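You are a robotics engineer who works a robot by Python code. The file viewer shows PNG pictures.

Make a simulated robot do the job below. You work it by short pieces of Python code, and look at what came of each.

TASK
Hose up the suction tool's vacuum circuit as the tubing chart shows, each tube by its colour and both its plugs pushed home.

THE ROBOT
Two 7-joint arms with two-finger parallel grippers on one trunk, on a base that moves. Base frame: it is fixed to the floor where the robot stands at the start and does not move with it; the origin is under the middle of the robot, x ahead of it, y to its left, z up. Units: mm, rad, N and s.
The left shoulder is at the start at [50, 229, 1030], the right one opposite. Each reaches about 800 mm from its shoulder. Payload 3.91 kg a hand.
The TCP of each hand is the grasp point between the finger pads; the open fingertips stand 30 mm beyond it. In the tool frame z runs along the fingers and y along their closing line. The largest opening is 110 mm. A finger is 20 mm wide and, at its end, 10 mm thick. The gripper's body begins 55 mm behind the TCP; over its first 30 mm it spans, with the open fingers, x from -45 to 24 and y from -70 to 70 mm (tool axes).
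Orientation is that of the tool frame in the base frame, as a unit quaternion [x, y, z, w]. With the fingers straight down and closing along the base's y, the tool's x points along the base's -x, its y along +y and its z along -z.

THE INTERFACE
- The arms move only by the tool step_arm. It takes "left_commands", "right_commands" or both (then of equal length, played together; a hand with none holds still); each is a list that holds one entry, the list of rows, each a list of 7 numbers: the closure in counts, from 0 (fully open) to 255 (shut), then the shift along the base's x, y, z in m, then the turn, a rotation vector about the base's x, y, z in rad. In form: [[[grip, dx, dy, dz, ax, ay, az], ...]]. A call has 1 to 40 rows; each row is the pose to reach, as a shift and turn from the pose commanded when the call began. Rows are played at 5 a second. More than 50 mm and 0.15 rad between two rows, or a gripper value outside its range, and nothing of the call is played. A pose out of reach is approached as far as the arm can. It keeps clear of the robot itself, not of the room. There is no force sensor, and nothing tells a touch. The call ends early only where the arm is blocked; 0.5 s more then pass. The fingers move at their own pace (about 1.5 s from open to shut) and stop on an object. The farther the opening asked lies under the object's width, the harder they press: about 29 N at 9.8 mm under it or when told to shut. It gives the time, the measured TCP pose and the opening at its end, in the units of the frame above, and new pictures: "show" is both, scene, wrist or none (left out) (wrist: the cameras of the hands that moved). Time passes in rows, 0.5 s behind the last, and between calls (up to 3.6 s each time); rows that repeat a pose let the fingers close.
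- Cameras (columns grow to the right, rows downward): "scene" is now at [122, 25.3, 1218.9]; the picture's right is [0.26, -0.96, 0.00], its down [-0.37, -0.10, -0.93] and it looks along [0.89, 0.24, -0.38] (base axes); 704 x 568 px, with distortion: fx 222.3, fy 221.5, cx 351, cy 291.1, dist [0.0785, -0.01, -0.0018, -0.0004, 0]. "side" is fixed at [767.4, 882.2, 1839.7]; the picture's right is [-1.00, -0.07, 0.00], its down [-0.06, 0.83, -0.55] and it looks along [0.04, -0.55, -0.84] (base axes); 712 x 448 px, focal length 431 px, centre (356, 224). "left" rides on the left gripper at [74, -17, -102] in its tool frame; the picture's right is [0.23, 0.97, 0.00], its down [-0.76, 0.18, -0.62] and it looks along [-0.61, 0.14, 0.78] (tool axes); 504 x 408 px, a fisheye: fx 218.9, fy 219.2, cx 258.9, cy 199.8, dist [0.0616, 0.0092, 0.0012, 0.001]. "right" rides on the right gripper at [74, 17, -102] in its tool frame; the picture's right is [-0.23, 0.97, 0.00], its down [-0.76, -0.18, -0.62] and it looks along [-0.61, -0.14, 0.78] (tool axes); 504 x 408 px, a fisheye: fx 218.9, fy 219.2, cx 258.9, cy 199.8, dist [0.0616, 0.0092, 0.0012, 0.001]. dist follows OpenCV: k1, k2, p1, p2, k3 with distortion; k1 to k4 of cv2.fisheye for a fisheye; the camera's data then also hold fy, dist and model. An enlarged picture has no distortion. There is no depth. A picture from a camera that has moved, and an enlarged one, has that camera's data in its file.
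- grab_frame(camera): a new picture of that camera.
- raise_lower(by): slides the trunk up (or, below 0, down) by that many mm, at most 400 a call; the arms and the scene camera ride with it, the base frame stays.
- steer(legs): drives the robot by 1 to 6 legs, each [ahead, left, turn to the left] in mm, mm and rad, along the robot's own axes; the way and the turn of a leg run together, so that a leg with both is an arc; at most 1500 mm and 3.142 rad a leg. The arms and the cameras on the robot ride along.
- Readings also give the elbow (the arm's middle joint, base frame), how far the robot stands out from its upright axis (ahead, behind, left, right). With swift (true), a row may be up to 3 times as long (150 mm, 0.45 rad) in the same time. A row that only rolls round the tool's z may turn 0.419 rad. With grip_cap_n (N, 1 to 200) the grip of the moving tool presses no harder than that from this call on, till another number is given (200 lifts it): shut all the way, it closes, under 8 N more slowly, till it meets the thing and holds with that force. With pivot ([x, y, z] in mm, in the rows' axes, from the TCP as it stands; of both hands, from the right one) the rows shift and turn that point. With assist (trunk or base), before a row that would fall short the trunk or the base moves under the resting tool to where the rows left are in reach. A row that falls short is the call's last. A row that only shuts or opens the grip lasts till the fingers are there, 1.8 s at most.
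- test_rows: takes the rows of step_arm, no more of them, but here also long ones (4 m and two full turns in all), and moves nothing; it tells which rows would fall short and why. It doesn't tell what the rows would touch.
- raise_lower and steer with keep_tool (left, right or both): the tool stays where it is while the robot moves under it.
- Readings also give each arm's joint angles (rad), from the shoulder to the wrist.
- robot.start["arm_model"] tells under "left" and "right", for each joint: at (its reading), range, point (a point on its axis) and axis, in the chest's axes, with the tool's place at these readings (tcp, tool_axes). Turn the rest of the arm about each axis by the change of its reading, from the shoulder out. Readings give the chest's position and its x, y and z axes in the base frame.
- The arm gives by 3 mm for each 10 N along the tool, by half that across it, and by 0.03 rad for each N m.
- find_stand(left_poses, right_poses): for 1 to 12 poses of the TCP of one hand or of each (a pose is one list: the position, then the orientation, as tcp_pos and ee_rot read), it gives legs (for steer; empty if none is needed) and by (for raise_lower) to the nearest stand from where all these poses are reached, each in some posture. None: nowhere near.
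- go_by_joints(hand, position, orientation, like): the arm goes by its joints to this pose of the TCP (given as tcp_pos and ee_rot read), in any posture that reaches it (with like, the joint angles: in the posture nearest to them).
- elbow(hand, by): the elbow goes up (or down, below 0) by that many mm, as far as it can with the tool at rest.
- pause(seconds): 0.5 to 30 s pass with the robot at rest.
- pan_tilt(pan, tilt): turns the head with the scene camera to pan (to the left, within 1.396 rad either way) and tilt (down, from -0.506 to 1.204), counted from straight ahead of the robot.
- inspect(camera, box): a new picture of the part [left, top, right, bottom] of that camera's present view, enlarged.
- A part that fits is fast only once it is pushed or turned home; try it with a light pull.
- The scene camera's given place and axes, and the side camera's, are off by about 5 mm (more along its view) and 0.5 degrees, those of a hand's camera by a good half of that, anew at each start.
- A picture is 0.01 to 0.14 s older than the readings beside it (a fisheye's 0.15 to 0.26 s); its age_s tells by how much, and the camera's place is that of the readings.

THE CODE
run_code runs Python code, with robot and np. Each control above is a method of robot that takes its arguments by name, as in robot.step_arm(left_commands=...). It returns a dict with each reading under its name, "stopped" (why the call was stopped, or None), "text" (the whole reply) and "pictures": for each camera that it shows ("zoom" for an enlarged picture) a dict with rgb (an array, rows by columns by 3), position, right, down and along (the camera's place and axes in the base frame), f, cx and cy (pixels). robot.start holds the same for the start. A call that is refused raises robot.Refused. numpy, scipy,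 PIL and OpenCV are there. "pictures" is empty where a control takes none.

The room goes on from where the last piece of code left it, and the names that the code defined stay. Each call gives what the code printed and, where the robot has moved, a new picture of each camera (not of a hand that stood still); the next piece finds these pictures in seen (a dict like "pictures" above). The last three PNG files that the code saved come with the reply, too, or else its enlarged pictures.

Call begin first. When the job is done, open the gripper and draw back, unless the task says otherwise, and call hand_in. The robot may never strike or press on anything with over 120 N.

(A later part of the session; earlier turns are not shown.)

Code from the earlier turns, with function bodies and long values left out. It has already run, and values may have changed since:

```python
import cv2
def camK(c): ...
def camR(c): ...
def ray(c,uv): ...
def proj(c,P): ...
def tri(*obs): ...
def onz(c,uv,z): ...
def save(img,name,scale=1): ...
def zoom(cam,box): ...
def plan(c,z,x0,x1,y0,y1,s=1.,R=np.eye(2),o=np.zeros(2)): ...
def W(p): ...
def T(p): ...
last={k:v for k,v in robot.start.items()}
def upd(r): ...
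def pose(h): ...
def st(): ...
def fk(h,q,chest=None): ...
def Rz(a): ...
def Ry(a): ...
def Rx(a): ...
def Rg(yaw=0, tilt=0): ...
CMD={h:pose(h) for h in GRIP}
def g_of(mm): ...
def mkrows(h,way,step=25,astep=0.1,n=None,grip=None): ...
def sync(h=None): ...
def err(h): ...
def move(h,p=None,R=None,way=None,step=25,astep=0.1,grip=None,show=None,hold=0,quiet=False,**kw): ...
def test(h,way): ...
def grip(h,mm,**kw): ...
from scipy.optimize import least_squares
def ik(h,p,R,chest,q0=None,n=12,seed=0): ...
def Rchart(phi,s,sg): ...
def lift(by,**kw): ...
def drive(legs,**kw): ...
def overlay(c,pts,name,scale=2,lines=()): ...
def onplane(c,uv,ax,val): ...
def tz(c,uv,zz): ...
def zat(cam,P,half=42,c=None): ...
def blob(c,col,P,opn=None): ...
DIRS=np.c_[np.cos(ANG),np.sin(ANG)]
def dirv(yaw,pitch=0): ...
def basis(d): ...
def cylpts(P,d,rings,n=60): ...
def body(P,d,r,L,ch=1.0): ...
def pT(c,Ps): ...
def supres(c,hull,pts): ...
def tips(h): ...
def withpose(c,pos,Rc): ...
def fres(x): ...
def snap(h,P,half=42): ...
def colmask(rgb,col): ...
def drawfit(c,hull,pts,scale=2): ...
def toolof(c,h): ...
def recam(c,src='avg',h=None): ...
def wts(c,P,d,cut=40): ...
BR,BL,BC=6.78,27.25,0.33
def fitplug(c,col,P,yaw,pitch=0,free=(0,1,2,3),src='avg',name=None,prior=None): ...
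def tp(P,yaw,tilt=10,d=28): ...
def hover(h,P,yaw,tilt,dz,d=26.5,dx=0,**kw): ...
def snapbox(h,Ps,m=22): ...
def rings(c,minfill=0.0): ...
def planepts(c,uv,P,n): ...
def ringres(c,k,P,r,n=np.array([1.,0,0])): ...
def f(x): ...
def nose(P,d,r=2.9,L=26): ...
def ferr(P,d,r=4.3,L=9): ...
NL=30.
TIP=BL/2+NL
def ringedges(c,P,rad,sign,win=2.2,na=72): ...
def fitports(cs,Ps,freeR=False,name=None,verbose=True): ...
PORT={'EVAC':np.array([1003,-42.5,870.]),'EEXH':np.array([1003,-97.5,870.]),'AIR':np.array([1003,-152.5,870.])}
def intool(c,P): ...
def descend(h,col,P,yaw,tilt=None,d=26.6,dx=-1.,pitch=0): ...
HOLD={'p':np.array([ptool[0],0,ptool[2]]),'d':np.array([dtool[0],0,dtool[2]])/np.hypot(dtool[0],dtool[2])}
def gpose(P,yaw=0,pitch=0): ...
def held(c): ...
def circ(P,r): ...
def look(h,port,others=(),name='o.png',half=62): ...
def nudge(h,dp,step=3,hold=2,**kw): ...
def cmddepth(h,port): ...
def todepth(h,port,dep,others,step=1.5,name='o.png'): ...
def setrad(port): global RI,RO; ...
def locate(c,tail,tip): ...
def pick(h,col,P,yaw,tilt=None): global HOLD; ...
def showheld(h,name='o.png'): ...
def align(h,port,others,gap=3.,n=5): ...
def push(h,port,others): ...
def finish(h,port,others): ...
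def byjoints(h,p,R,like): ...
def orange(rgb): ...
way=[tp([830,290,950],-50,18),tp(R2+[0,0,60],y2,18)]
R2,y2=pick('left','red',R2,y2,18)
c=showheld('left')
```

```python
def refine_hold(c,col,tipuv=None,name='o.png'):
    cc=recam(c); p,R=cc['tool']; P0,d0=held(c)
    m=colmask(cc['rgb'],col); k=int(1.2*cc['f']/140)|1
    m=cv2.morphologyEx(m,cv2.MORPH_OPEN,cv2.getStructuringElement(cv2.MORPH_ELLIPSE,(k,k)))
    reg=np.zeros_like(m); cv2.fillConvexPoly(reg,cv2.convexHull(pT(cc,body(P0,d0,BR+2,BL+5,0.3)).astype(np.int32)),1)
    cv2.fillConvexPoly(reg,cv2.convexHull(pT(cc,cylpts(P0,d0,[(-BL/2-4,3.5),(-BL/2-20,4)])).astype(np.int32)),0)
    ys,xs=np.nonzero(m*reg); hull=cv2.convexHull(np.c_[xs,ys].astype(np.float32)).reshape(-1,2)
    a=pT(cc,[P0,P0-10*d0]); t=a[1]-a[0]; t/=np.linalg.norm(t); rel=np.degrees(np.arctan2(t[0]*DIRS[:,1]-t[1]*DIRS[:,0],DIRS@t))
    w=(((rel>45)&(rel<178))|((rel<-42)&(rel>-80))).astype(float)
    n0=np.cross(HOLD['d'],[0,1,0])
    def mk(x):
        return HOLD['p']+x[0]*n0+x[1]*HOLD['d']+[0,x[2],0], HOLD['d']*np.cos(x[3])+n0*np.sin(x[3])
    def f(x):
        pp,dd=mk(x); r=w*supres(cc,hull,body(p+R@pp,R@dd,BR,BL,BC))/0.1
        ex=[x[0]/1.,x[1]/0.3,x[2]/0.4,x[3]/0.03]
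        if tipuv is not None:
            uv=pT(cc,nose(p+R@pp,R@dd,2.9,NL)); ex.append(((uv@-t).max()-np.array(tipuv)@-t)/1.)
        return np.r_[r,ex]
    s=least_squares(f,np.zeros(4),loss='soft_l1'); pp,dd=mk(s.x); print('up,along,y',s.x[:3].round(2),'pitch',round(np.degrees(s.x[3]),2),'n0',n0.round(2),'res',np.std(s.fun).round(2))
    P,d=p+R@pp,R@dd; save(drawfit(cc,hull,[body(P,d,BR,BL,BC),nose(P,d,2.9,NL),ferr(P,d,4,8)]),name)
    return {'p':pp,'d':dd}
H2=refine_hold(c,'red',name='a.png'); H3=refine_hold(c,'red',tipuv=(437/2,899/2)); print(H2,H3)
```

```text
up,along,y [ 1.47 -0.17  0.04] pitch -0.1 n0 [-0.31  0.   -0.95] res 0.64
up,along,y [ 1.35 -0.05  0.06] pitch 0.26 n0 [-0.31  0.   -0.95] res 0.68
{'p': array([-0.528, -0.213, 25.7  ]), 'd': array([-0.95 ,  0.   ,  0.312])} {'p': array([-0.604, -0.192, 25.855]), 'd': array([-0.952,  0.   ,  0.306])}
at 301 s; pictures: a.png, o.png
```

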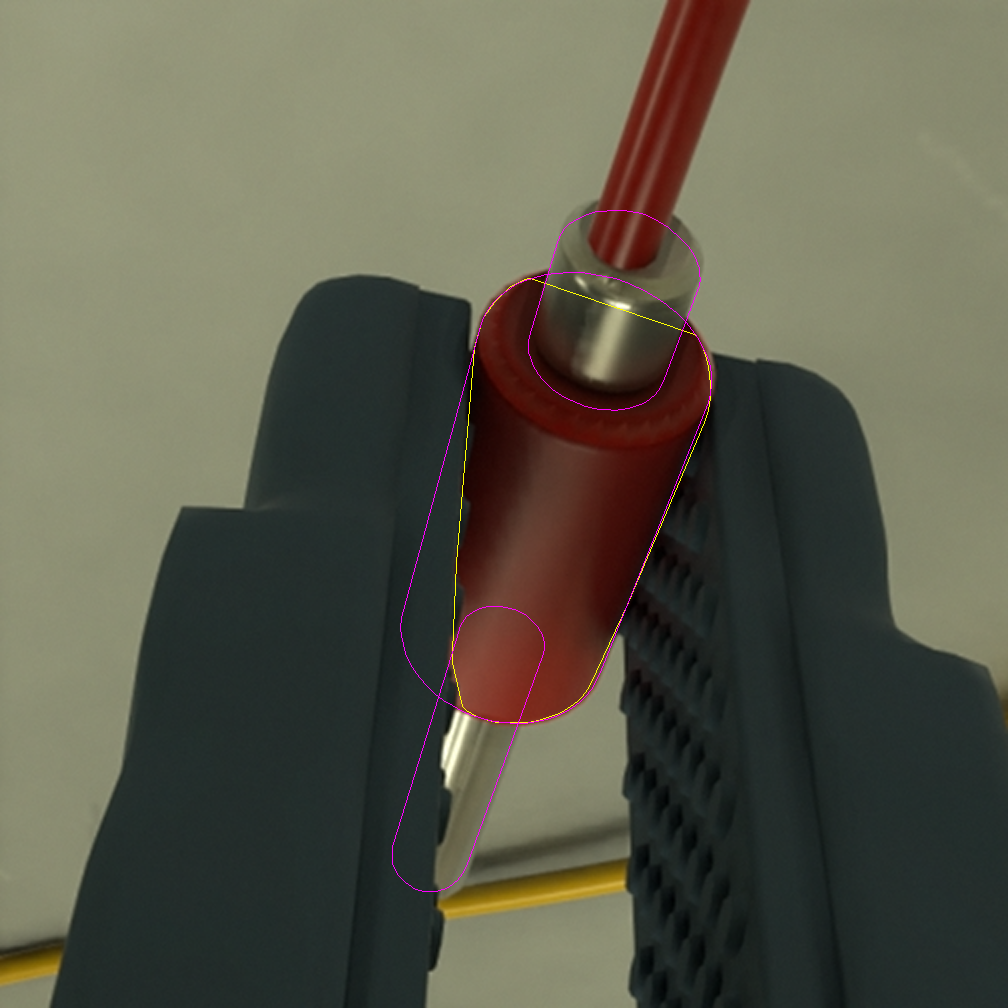

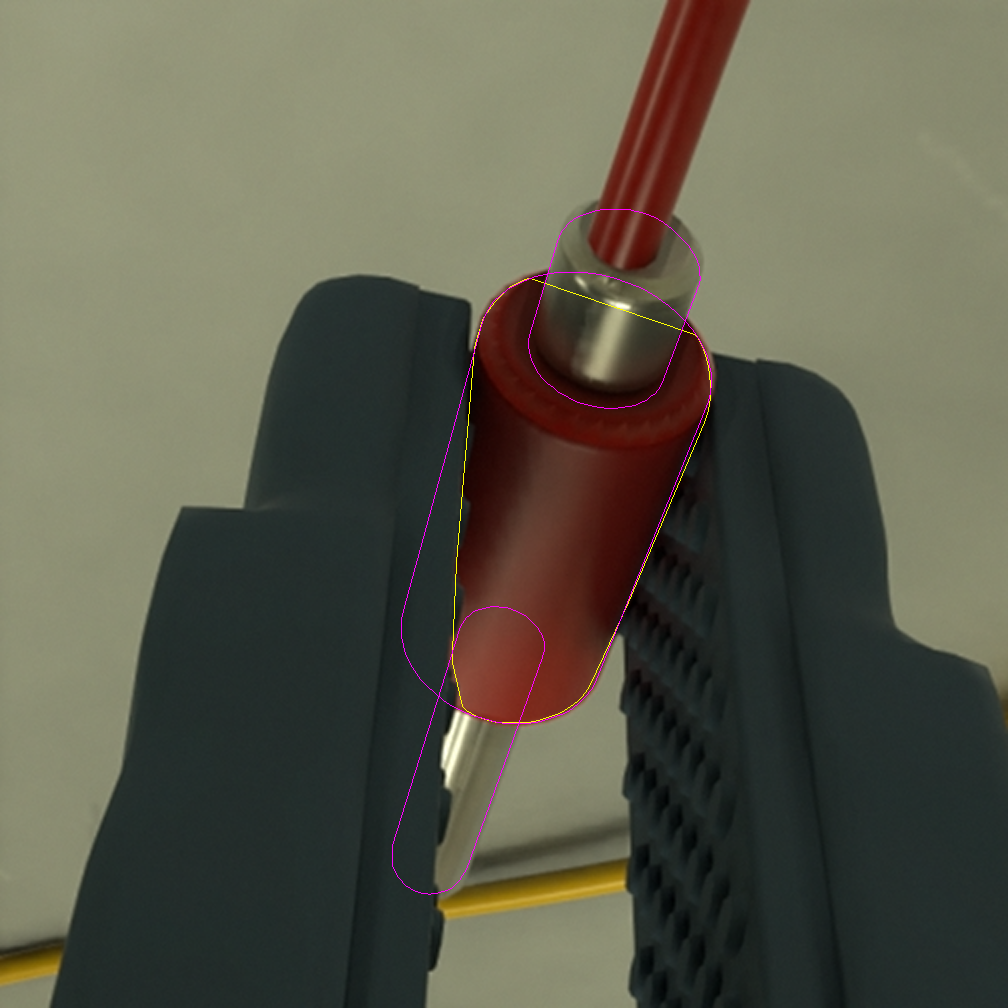

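```python
HOLD=H3
way=[gpose([810,300,910],-75),gpose([885,250,910],-50)]
print(test('left',way)); move('left',way=way,step=15)
drive([[0,-90,0]])
way=[gpose([905,135,885],-15),gpose(PORT['INLET']-[TIP+20,0,0],0)]
print(test('left',way+[gpose(PORT['INLET']-[5,0,0],0)])); move('left',way=way,step=12,hold=2)
e=align('left','INLET',['OUTLET'])
```

```text
every row is in reach
left at [878.  255.3 934.4] err [-1.7 -1.3 -0. ] [-0.002 -0.002  0.   ] gap 12.5 q [ 1.28  0.6  -1.63  1.77  1.17 -1.11  0.37]
every row is in reach
left at [929.  121.  893.7] err [-1.9  0.5 -0.7] [-0.001 -0.004 -0.001] gap 12.5 q [ 1.18  0.27 -1.57  1.41  0.91 -1.29  1.24]
ports offset [-1.17  1.6  -0.88] r [11.5   7.74] n [28, 23, 27, 21, 72, 72] mad 0.045
port - tip [19.81  0.79 -0.7 ] plug dir yaw/pitch [-0.07  0.14]
ports offset [1.01 0.14 0.36] r [11.5   7.74] n [27, 27, 16, 72, 72] mad 0.047
port - tip [9.27 0.33 0.25] plug dir yaw/pitch [-0.19  0.11]
ports offset [-0.17 -1.35 -0.28] r [11.5   7.74] n [29, 27, 72, 72] mad 0.045
port - tip [ 2.82  0.55 -0.49] plug dir yaw/pitch [-0.21  0.09]
ports offset [-0.21 -1.32 -0.36] r [11.5   7.74] n [29, 27, 72, 72] mad 0.046
port - tip [ 2.84  0.45 -0.53] plug dir yaw/pitch [-0.21  0.09]
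at 311 s; pictures: scene, right, left, side, o.png, s.png
```

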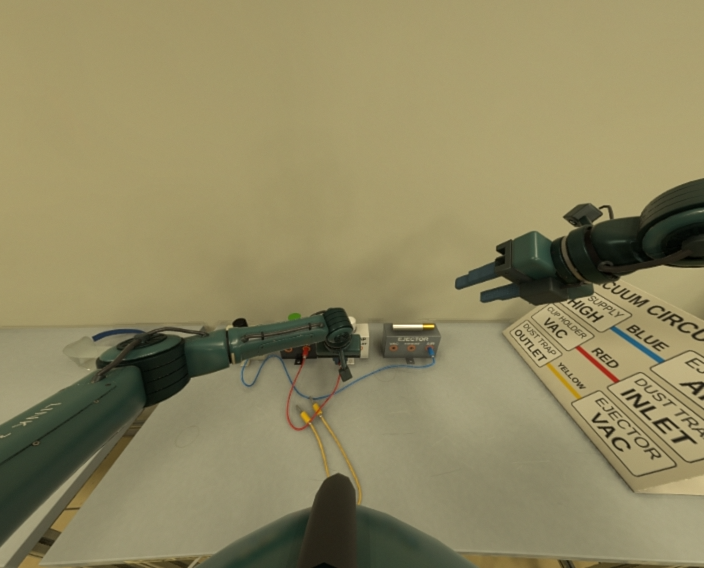

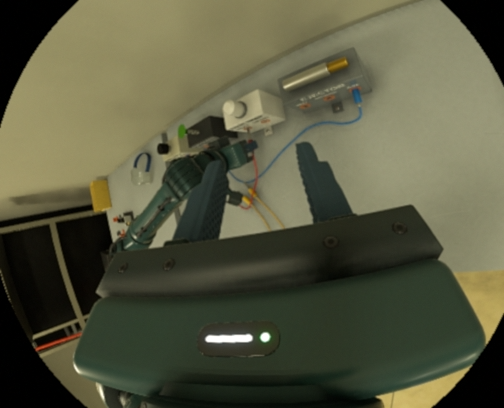

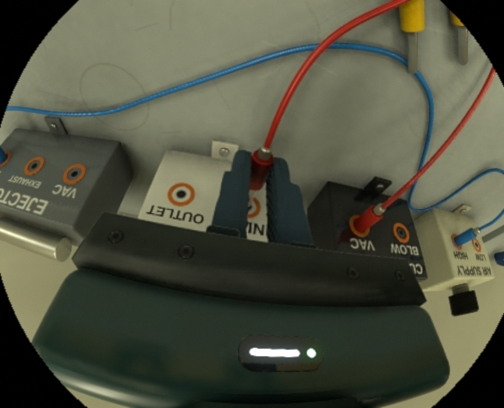

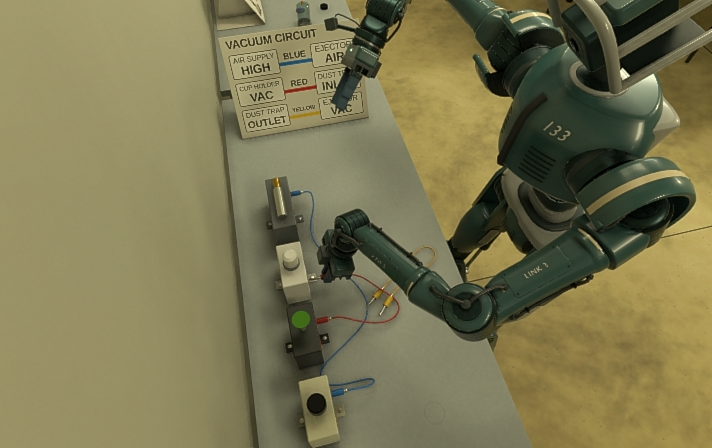

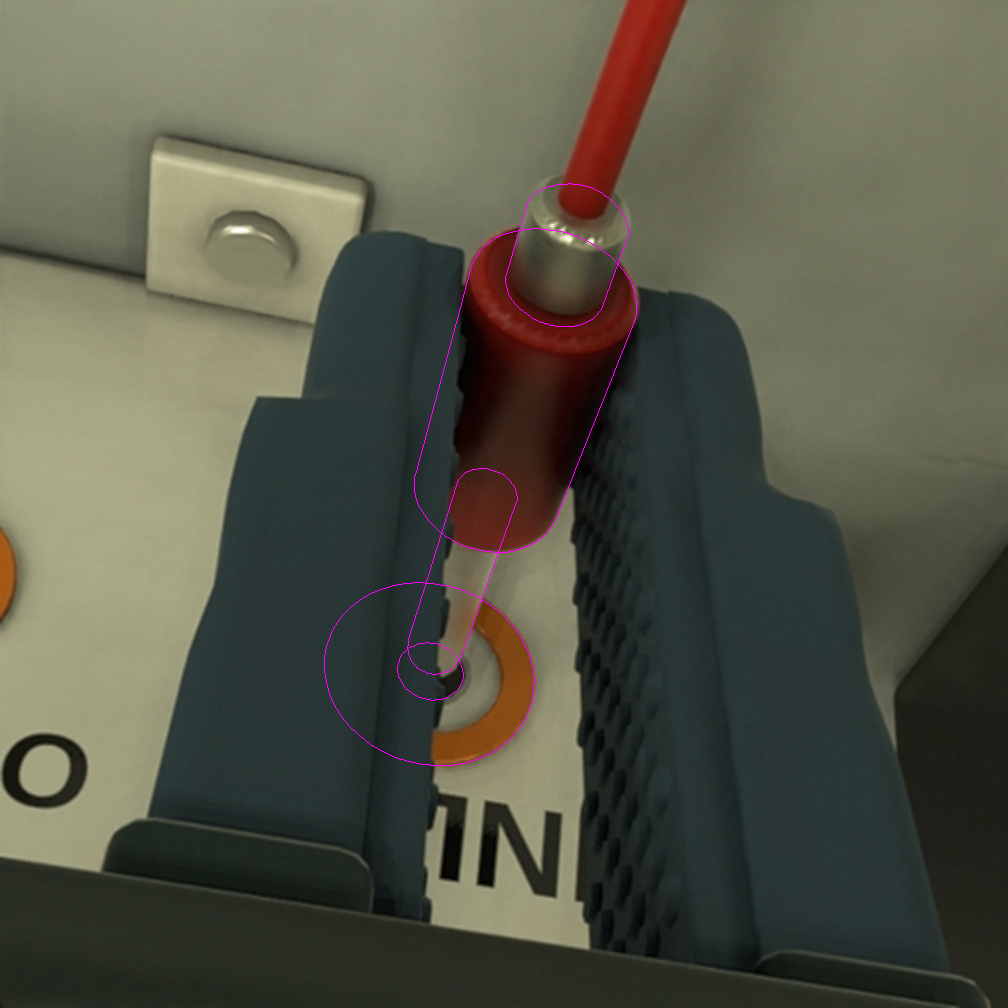

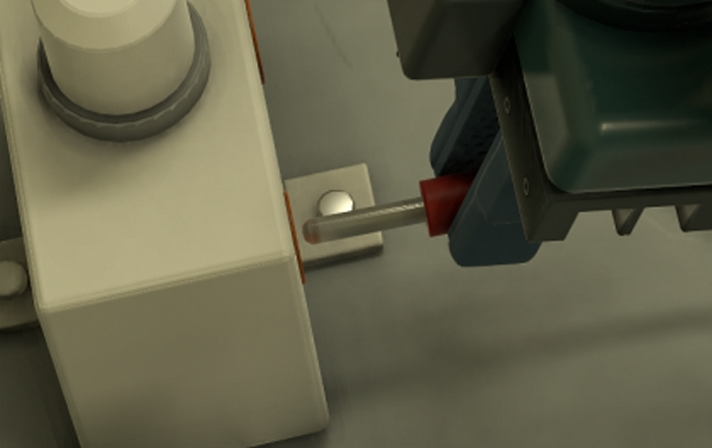

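```python
d=push('left','INLET',['OUTLET']); print(d)
```

```text
ports offset [ 1.1   0.92 -0.16] r [11.5   7.74] n [29, 26, 17, 72, 72] mad 0.049
port - tip [-0.62  0.25 -0.43] plug dir yaw/pitch [-0.22  0.08]
   commanded depth 3.0 seen 0.6
ports offset [ 0.23  0.48 -1.09] r [11.5   7.74] n [28, 26, 14, 72, 72] mad 0.051
port - tip [-7.23 -0.29 -0.41] plug dir yaw/pitch [-0.4   0.12]
   commanded depth 9.0 seen 7.2
ports offset [ 0.25  0.21 -0.53] r [11.5   7.74] n [25, 27, 72, 72] mad 0.05
port - tip [-14.49  -0.03  -0.29] plug dir yaw/pitch [-0.26 -0.15]
   commanded depth 16.0 seen 14.5
ports offset [ 0.29 -0.4  -1.14] r [11.5   7.74] n [21, 25, 7, 72, 72] mad 0.062
port - tip [-18.13  -0.05  -0.22] plug dir yaw/pitch [-0.16 -0.33]
   commanded depth 22.0 seen 18.1
ports offset [ 0.82  0.51 -1.03] r [11.5   7.74] n [18, 23, 11, 72, 72] mad 0.062
port - tip [-20.11   0.    -0.27] plug dir yaw/pitch [-0.27 -0.4 ]
   commanded depth 26.0 seen 20.1
ports offset [-0.01 -0.28 -0.55] r [11.5   7.74] n [16, 19, 5, 72, 72] mad 0.049
port - tip [-24.86  -0.08  -0.45] plug dir yaw/pitch [-0.06 -0.29]
   commanded depth 29.5 seen 24.9
ports offset [ 1.48 -0.99 -0.69] r [11.5   7.74] n [14, 12, 72, 72] mad 0.086
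port - tip [-27.25  -0.12  -0.36] plug dir yaw/pitch [ 0.01 -0.58]
   commanded depth 33.0 seen 27.2
ports offset [ 0.94  0.41 -1.1 ] r [11.5   7.74] n [15, 5, 72, 72] mad 0.065
port - tip [-29.47  -0.04  -0.44] plug dir yaw/pitch [ 0.05 -0.66]
   commanded depth 35.5 seen 29.5
29.47244869401618
at 321 s; pictures: scene, left, side, o.png, s.png
```

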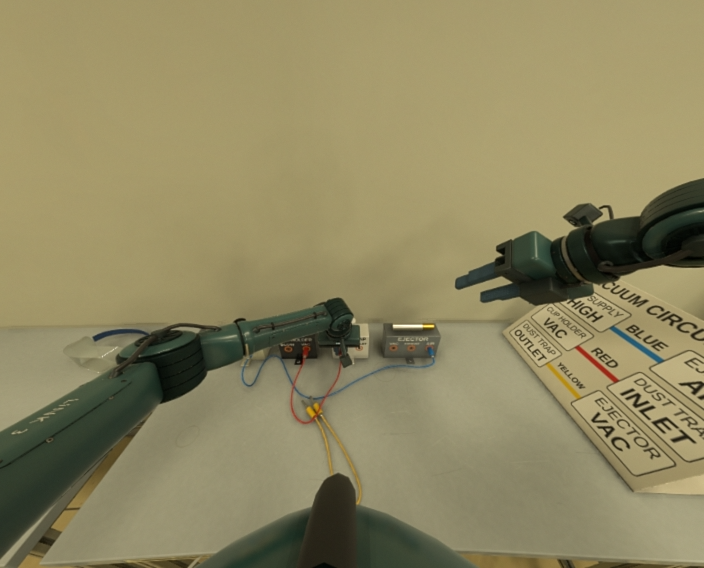

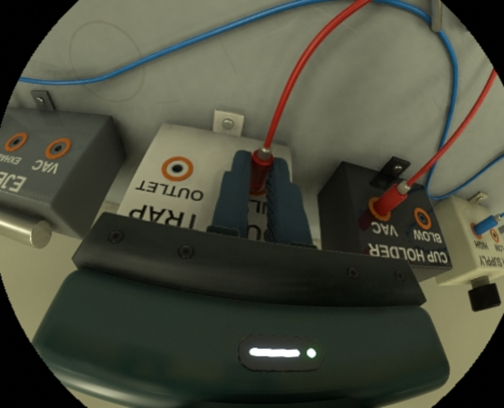

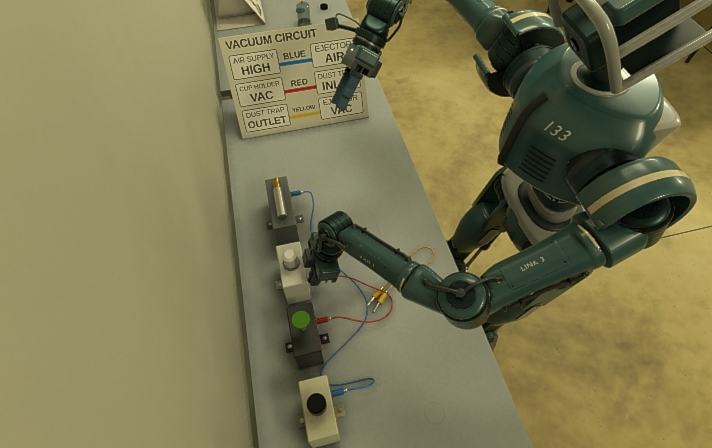

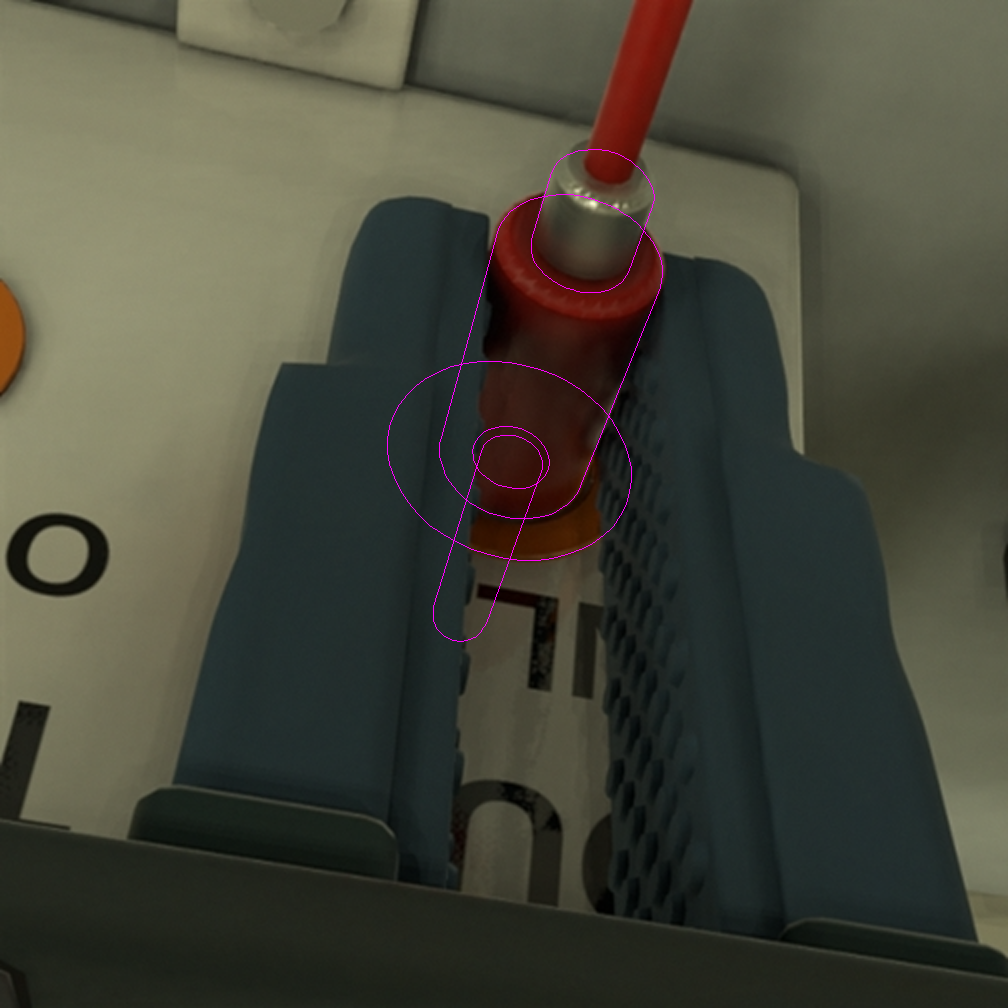

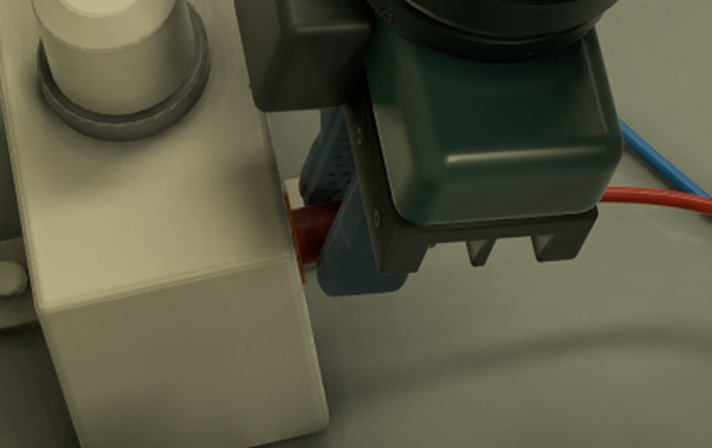

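```python
for dep in (37.3,38.8): e=todepth('left','INLET',dep,['OUTLET'])
def finish(h,port,others,o=0):
    for dep in (30.5,27.8,35,30.5): e=todepth(h,port,dep+o,others)
    grip(h,16,quiet=True); grip(h,30,quiet=True)
    move(h,way=[(CMD[h][0]+[-6,0,15],None),(CMD[h][0]+[-30,0,55],None)],step=8,hold=1)
    c=snap(h,PORT[port]-[14,0,0],45); save(c['rgb'],'o.png',1.4)
    move(h,CMD[h][0]+[-70,0,20],step=20,quiet=True)
    zs=zat('side',PORT[port]-[15,0,0],22); save(zs['rgb'],'s.png')
finish('left','INLET',['OUTLET'],1.2)
```

```text
ports offset [ 0.21  1.29 -1.46] r [11.5   7.74] n [15, 16, 72, 72] mad 0.068
port - tip [-29.61   0.03  -0.27] plug dir yaw/pitch [ 0.05 -0.91]
   commanded depth 37.3 seen 29.6
ports offset [ 0.23  1.3  -1.48] r [11.5   7.74] n [14, 16, 72, 72] mad 0.065
port - tip [-29.64   0.04  -0.22] plug dir yaw/pitch [ 0.08 -1.01]
   commanded depth 38.8 seen 29.6
ports offset [ 0.85  0.66 -0.59] r [11.5   7.74] n [15, 6, 72, 72] mad 0.062
port - tip [-29.31  -0.14  -0.59] plug dir yaw/pitch [ 0.23 -0.4 ]
   commanded depth 31.7 seen 29.3
ports offset [ 0.73  0.31 -0.65] r [11.5   7.74] n [14, 72, 72] mad 0.058
port - tip [-29.63   0.07  -0.35] plug dir yaw/pitch [ 0.04 -0.05]
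   commanded depth 29.0 seen 29.6
ports offset [ 0.79  0.77 -0.98] r [11.5   7.74] n [14, 10, 72, 72] mad 0.073
port - tip [-29.5    0.    -0.34] plug dir yaw/pitch [ 0.13 -0.85]
   commanded depth 36.2 seen 29.5
ports offset [ 0.53  0.05 -0.68] r [11.5   7.74] n [14, 72, 72] mad 0.052
port - tip [-29.66   0.06  -0.31] plug dir yaw/pitch [ 0.03 -0.51]
   commanded depth 31.7 seen 29.7
left at [951.5 122.7 948.9] err [-1.1  0.9 -0.5] [-0.004 -0.001  0.   ] gap 29.5 q [ 1.26  0.27 -1.51  1.4   1.   -1.37  1.18]
at 332 s; pictures: scene, left, side, o.png, s.png
```

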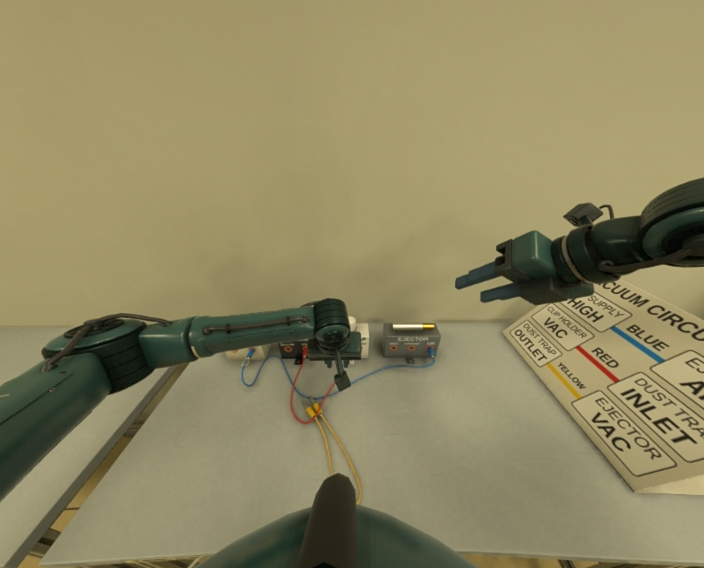

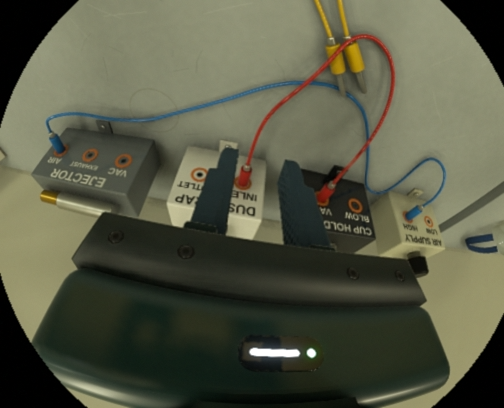

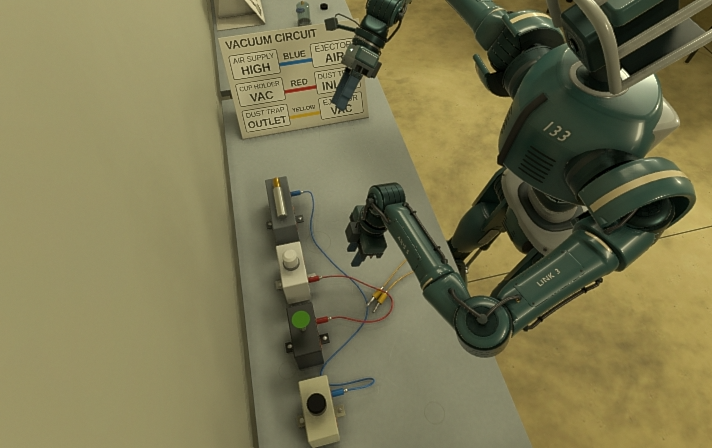

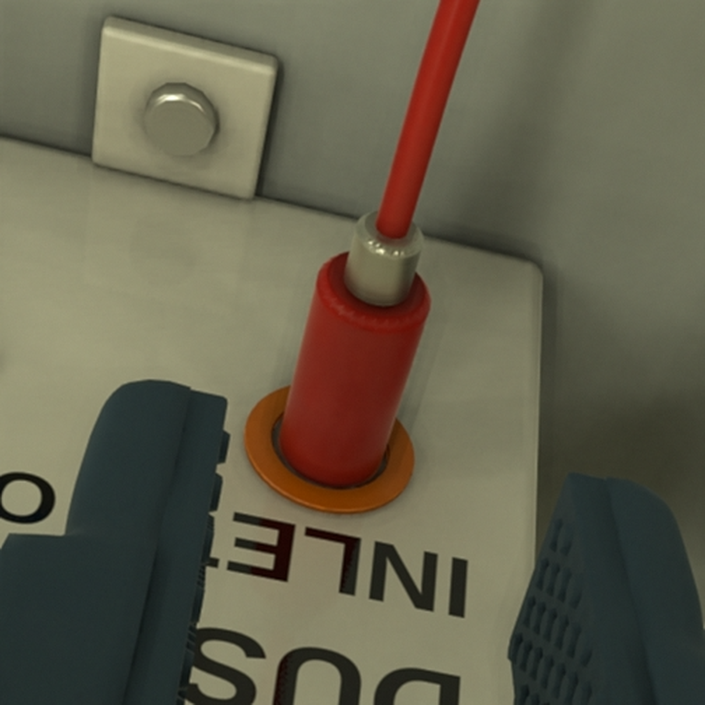

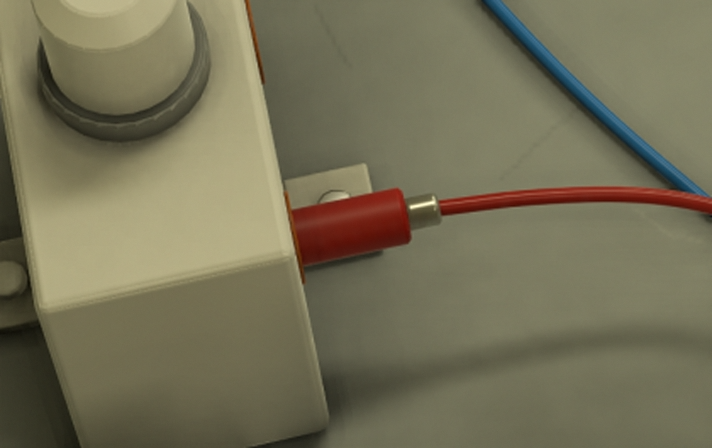

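```python
move('left',[790,140,960],Rg(22,5),hold=2,grip=g_of(100))
c=snapbox('left',[[650,90,822],[880,220,822],[660,140,822]],15); save(c['rgb'],'a.png',2); cy=recam(c)
c2=snap('left',[835,200,828],40); save(c2['rgb'],'o.png',1.5)
zs=zat('side',[780,160,828],50); save(zs['rgb'],'s.png')
```

```text
left at [790.3 142.8 959.3] err [ 0.3  2.8 -0.7] [ 0.004 -0.002  0.001] gap 99.7 q [ 1.16  0.42 -1.46  1.93  1.12 -1.67  1.85]
at 334 s; pictures: scene, left, side, a.png, o.png, s.png
```

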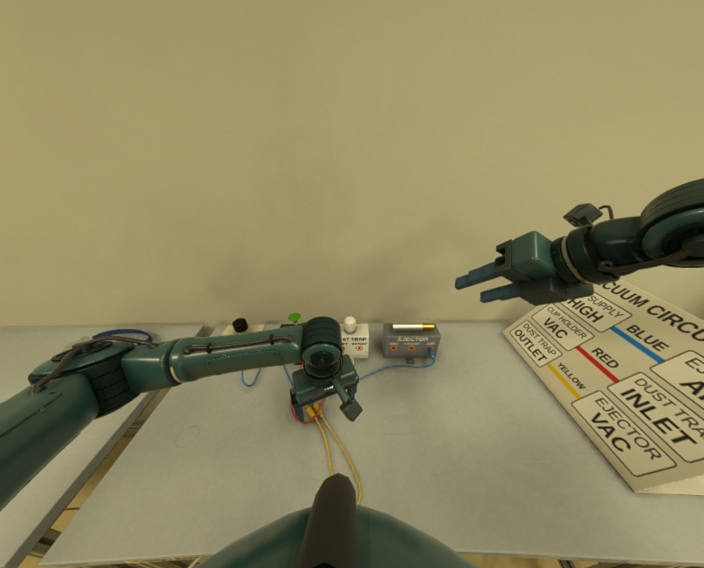

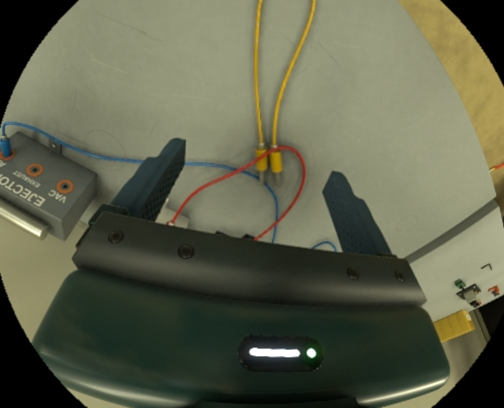

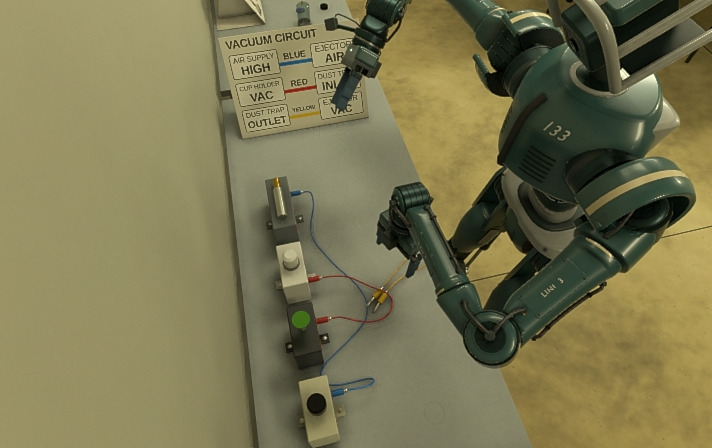

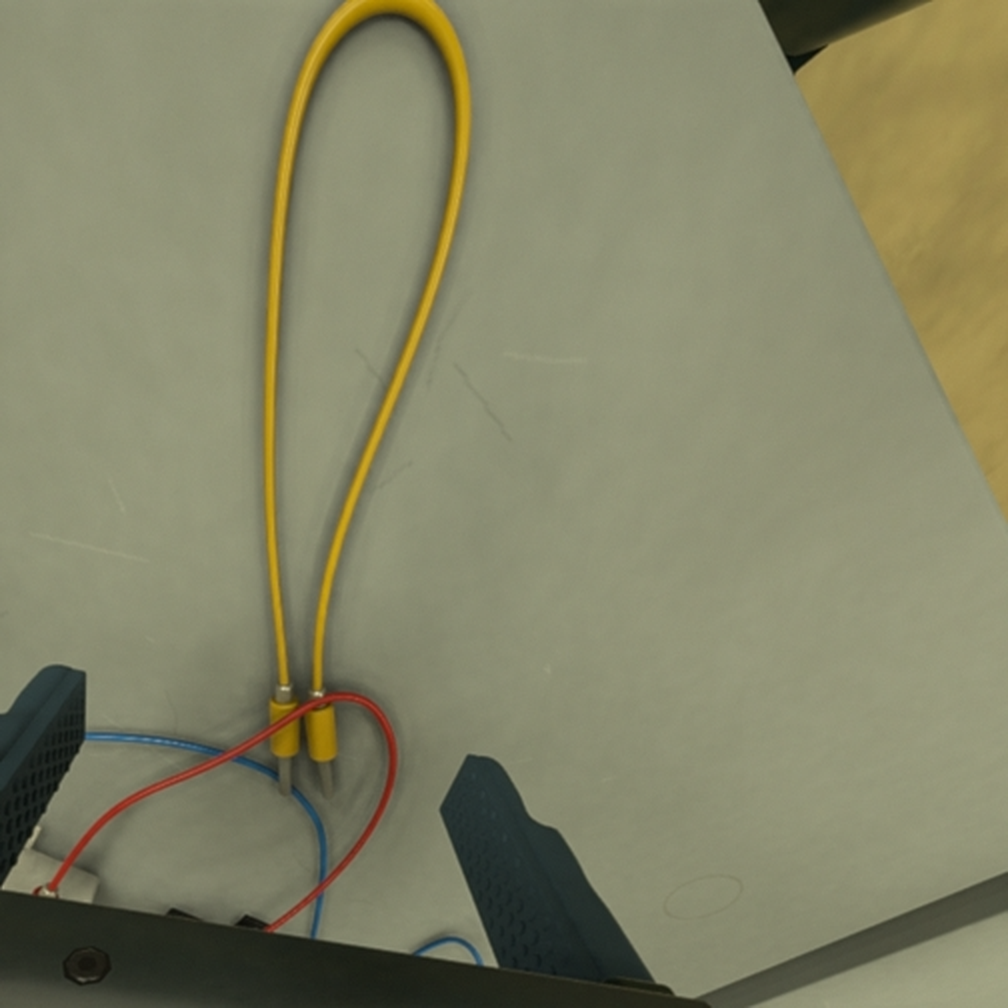

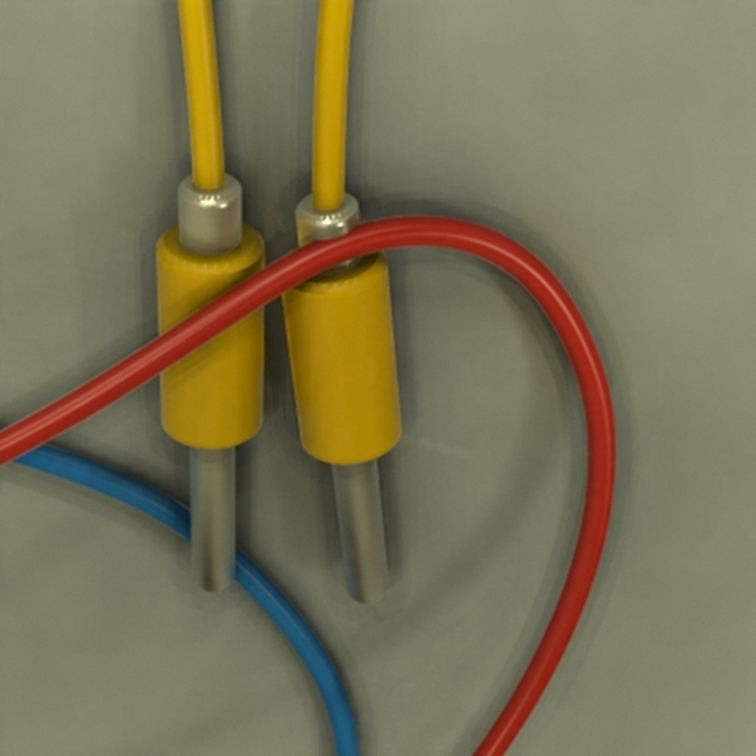

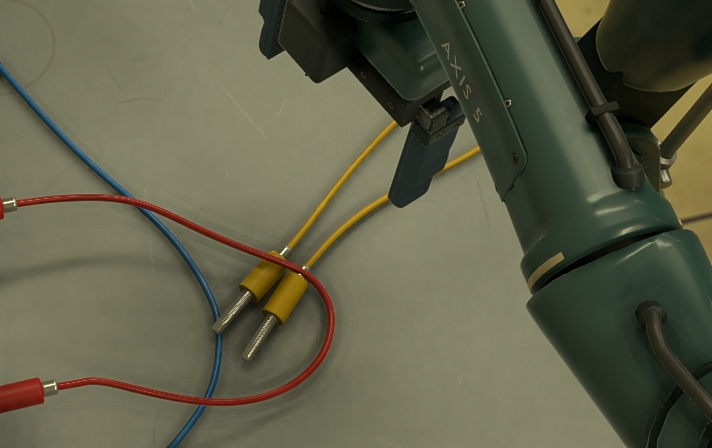

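```python
pts=[tz(cy,(x/2,y/2),822.6) for x,y in [(284,680),(270,500),(272,350),(281,200),(300,90),(335,25),(390,2),(445,40),(463,120),(440,260),(380,430),(330,580)]]
print(np.array(pts))
move('left',[790,140,1000],Rg(22,5),quiet=True)
drive([[0,-170,0]])
YG=np.array(pts[3]); dd=np.array(pts[2])-np.array(pts[4]); yY=np.degrees(np.arctan2(dd[1],dd[0])); print(YG,yY)
way=[(YG+[20,0,130],Rg(yY,0)),(YG+[0,0,55],Rg(yY,0))]
print(test('left',way+[(YG+[0,0,28],Rg(yY,0)),([710,-60,865],Rg(60,0)),([730,-190,865],Rg(75,0))]))
move('left',way=way,grip=g_of(24),hold=3); st()
c=snap('left',YG,55)
```

```text
[[823.1 165.1 822.6]
 [767.4 118.8 822.6]
 [732.9  95.8 822.6]
 [705.9  80.  822.6]
 [688.3  73.3 822.6]
 [675.9  74.6 822.6]
 [666.   83.2 822.6]
 [662.3  97.7 822.6]
 [668.  110.5 822.6]
 [688.9 124.2 822.6]
 [728.6 137.4 822.6]
 [776.6 154.5 822.6]]
[705.9  80.  822.6] 26.77022766624602
every row is in reach
left at [703.9  79.3 876.6] err [-2.  -0.7 -1. ] [-0.002 -0.    -0.004] gap 24.7 q [ 0.9   0.83 -1.53  2.2   0.93 -1.47  1.86]
left [703.9  79.3 876.6] z [ 0.    -0.002 -1.   ] y [-0.447  0.895 -0.002] gap 24.7 q [ 0.9   0.83 -1.53  2.2   0.93 -1.47  1.86] elb [ 636.  369. 1107.]
right [ 849.1 -304.2 1200.5] z [ 0.567  0.419 -0.709] y [ 0.013 -0.866 -0.501] gap 49.7 q [ 2.03  1.35 -1.75  2.22 -1.54  0.97  1.09] elb [ 542. -600. 1284.]
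chest [ 409.   -73.3 1247.3] hd 0.3141 out [465.0, 295.0, 503.0, 591.0] t 339.5
at 340 s; pictures: scene, right, left, side, 750_zoom.png
```

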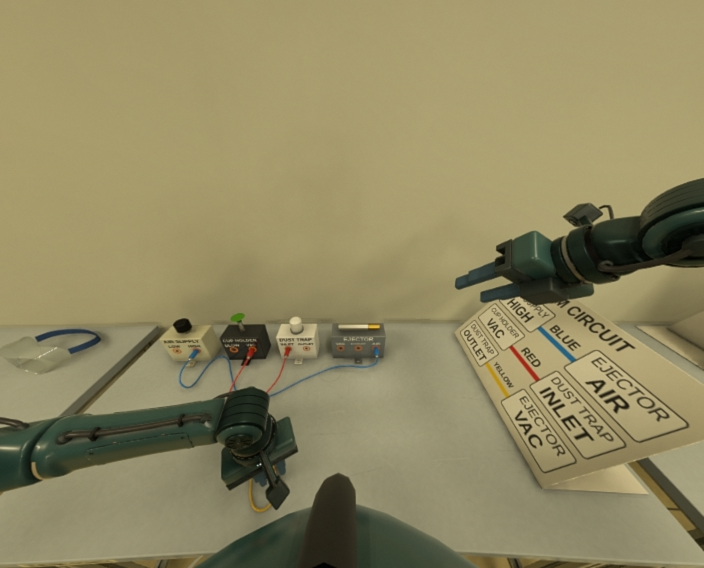

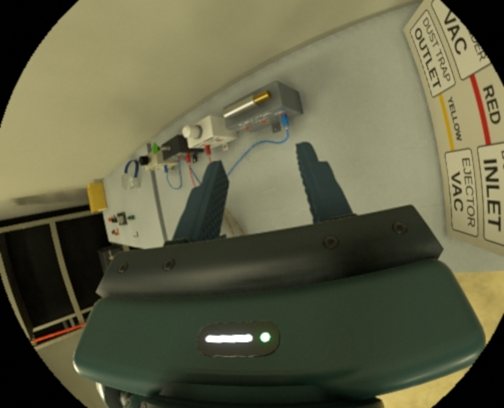

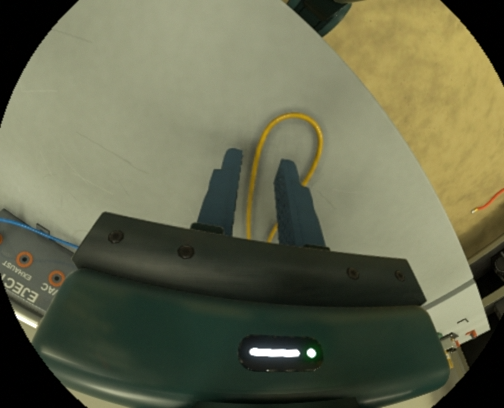

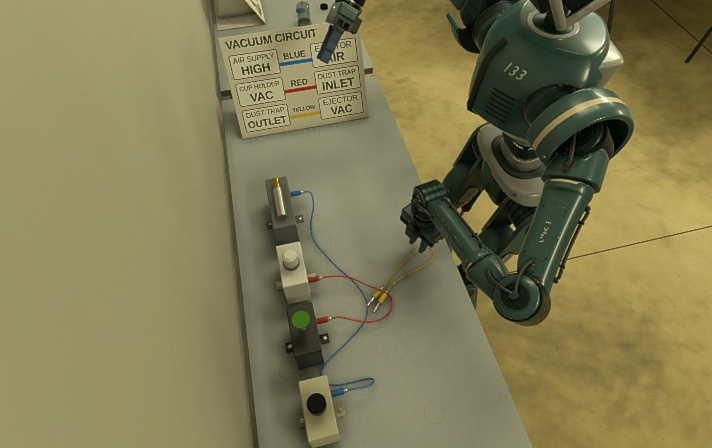

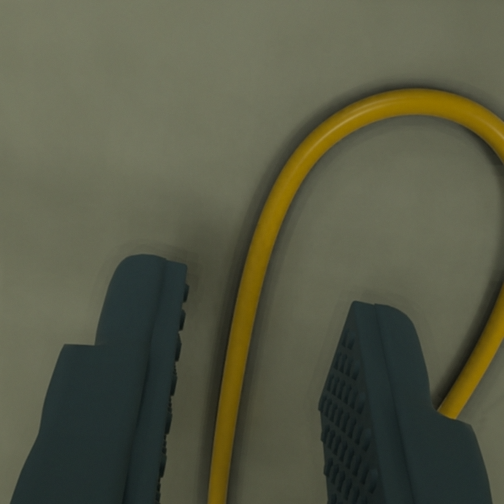

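```python
move('left',[705.9,80,855],step=6,hold=1)
move('left',[705.9,80,850.8],step=2,hold=2)
grip('left',7,quiet=True); move('left',grip=g_of(1.0),hold=3)
c=snap('left',YG,40); save(c['rgb'],'o.png',1.3)
assert last['left_finger_gap']>2.2
move('left',way=[([705,78,857],None),([700,20,860],Rg(40,0)),([705,-50,860],Rg(55,0))],step=8,hold=1)
```

```text
left at [703.3  80.9 854.1] err [-2.6  0.9 -0.9] [ 0.    -0.002 -0.004] gap 24.7 q [ 0.86  0.81 -1.55  2.15  0.89 -1.43  1.84]
left at [704.4  80.1 851.7] err [-1.5  0.1  0.9] [ 0.    -0.002 -0.004] gap 24.7 q [ 0.86  0.81 -1.56  2.13  0.88 -1.42  1.83]
left at [704.4  80.  851.7] err [-1.5  0.   0.9] [ 0.002 -0.002 -0.001] gap 2.7 q [ 0.86  0.81 -1.55  2.13  0.88 -1.42  1.84]
left at [704.2 -51.9 860.5] err [-0.8 -1.9  0.5] [0.001 0.004 0.001] gap 2.7 q [ 0.8   0.36 -1.47  1.95  0.84 -1.65  2.48]
at 348 s; pictures: scene, left, side, o.png
```

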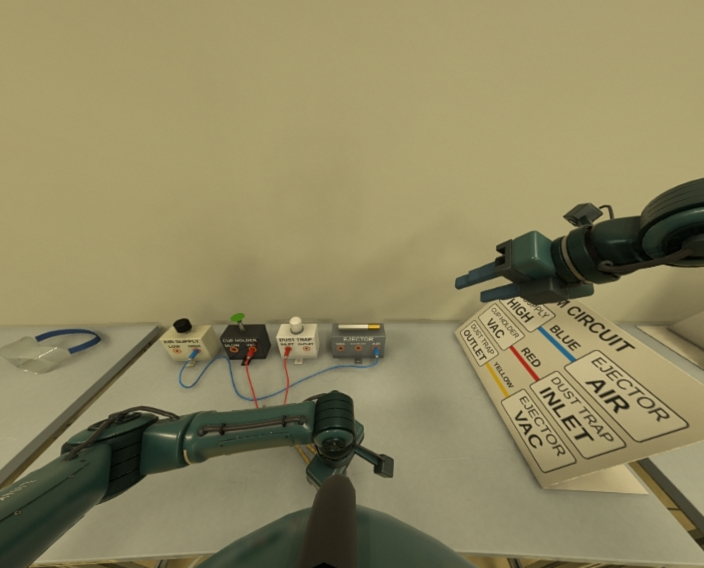

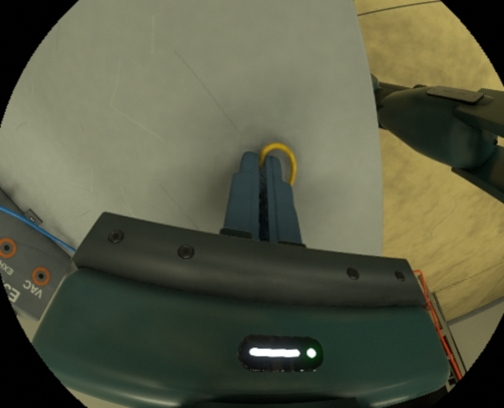

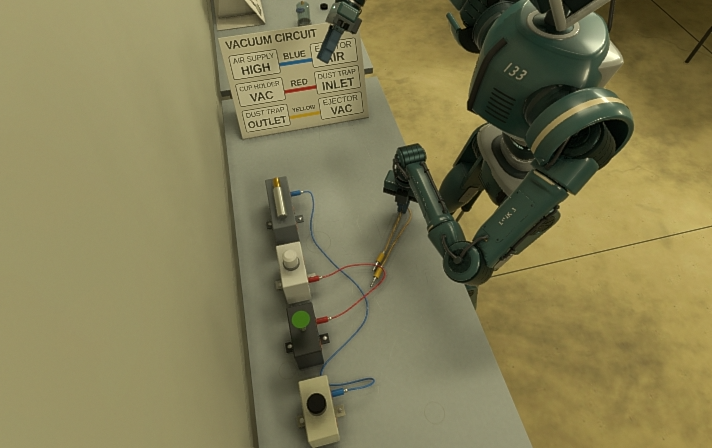

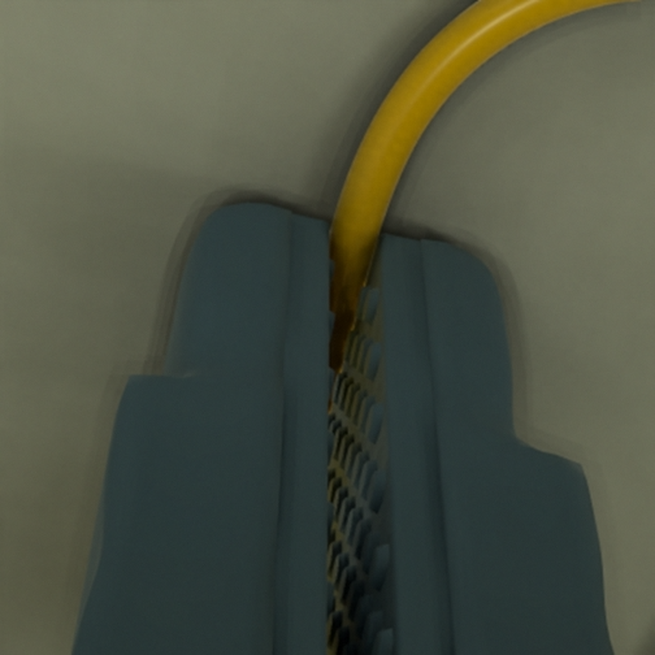

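```python
zs=zat('side',[830,120,828],45); save(zs['rgb'],'s.png'); st()
```

```text
left [704.2 -51.9 860.5] z [-0.004  0.001 -1.   ] y [-0.82   0.573  0.004] gap 2.7 q [ 0.8   0.36 -1.47  1.95  0.84 -1.65  2.48] elb [ 674.  244. 1040.]
right [ 849.2 -304.4 1200.5] z [ 0.567  0.419 -0.709] y [ 0.013 -0.866 -0.501] gap 49.7 q [ 2.03  1.35 -1.75  2.22 -1.54  0.97  1.09] elb [ 542. -600. 1284.]
chest [ 409.1  -73.3 1247.2] hd 0.3141 out [465.0, 295.0, 375.0, 591.0] t 347.8
at 348 s; pictures: s.png
```

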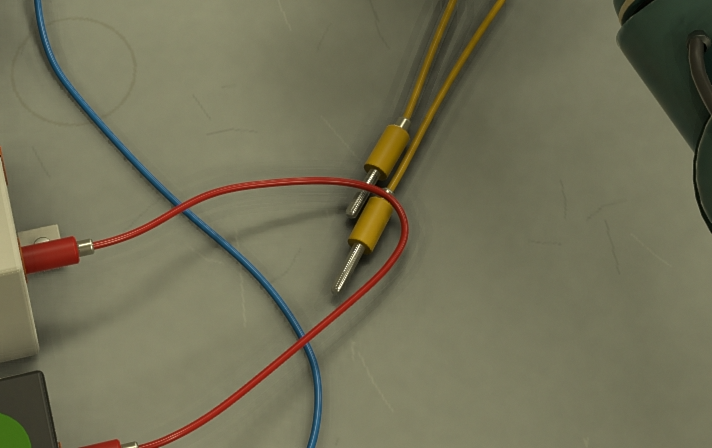

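```python
ims=[]
for v in (-72,-95):
    move('left',[705,v,858],Rg(55,0),step=5,hold=1)
    ims.append(zat('side',[830,120,828],45)['rgb'])
save(np.vstack(ims),'s.png')
```

```text
left at [702.8 -73.8 857.5] err [-2.2 -1.8 -0.5] [0.003 0.003 0.001] gap 2.7 q [ 0.8   0.29 -1.48  1.89  0.82 -1.66  2.49]
left at [703.7 -95.3 858.9] err [-1.3 -0.3  0.9] [0.001 0.003 0.001] gap 2.8 q [ 0.79  0.22 -1.48  1.83  0.82 -1.66  2.49]
at 352 s; pictures: scene, left, side, s.png
```

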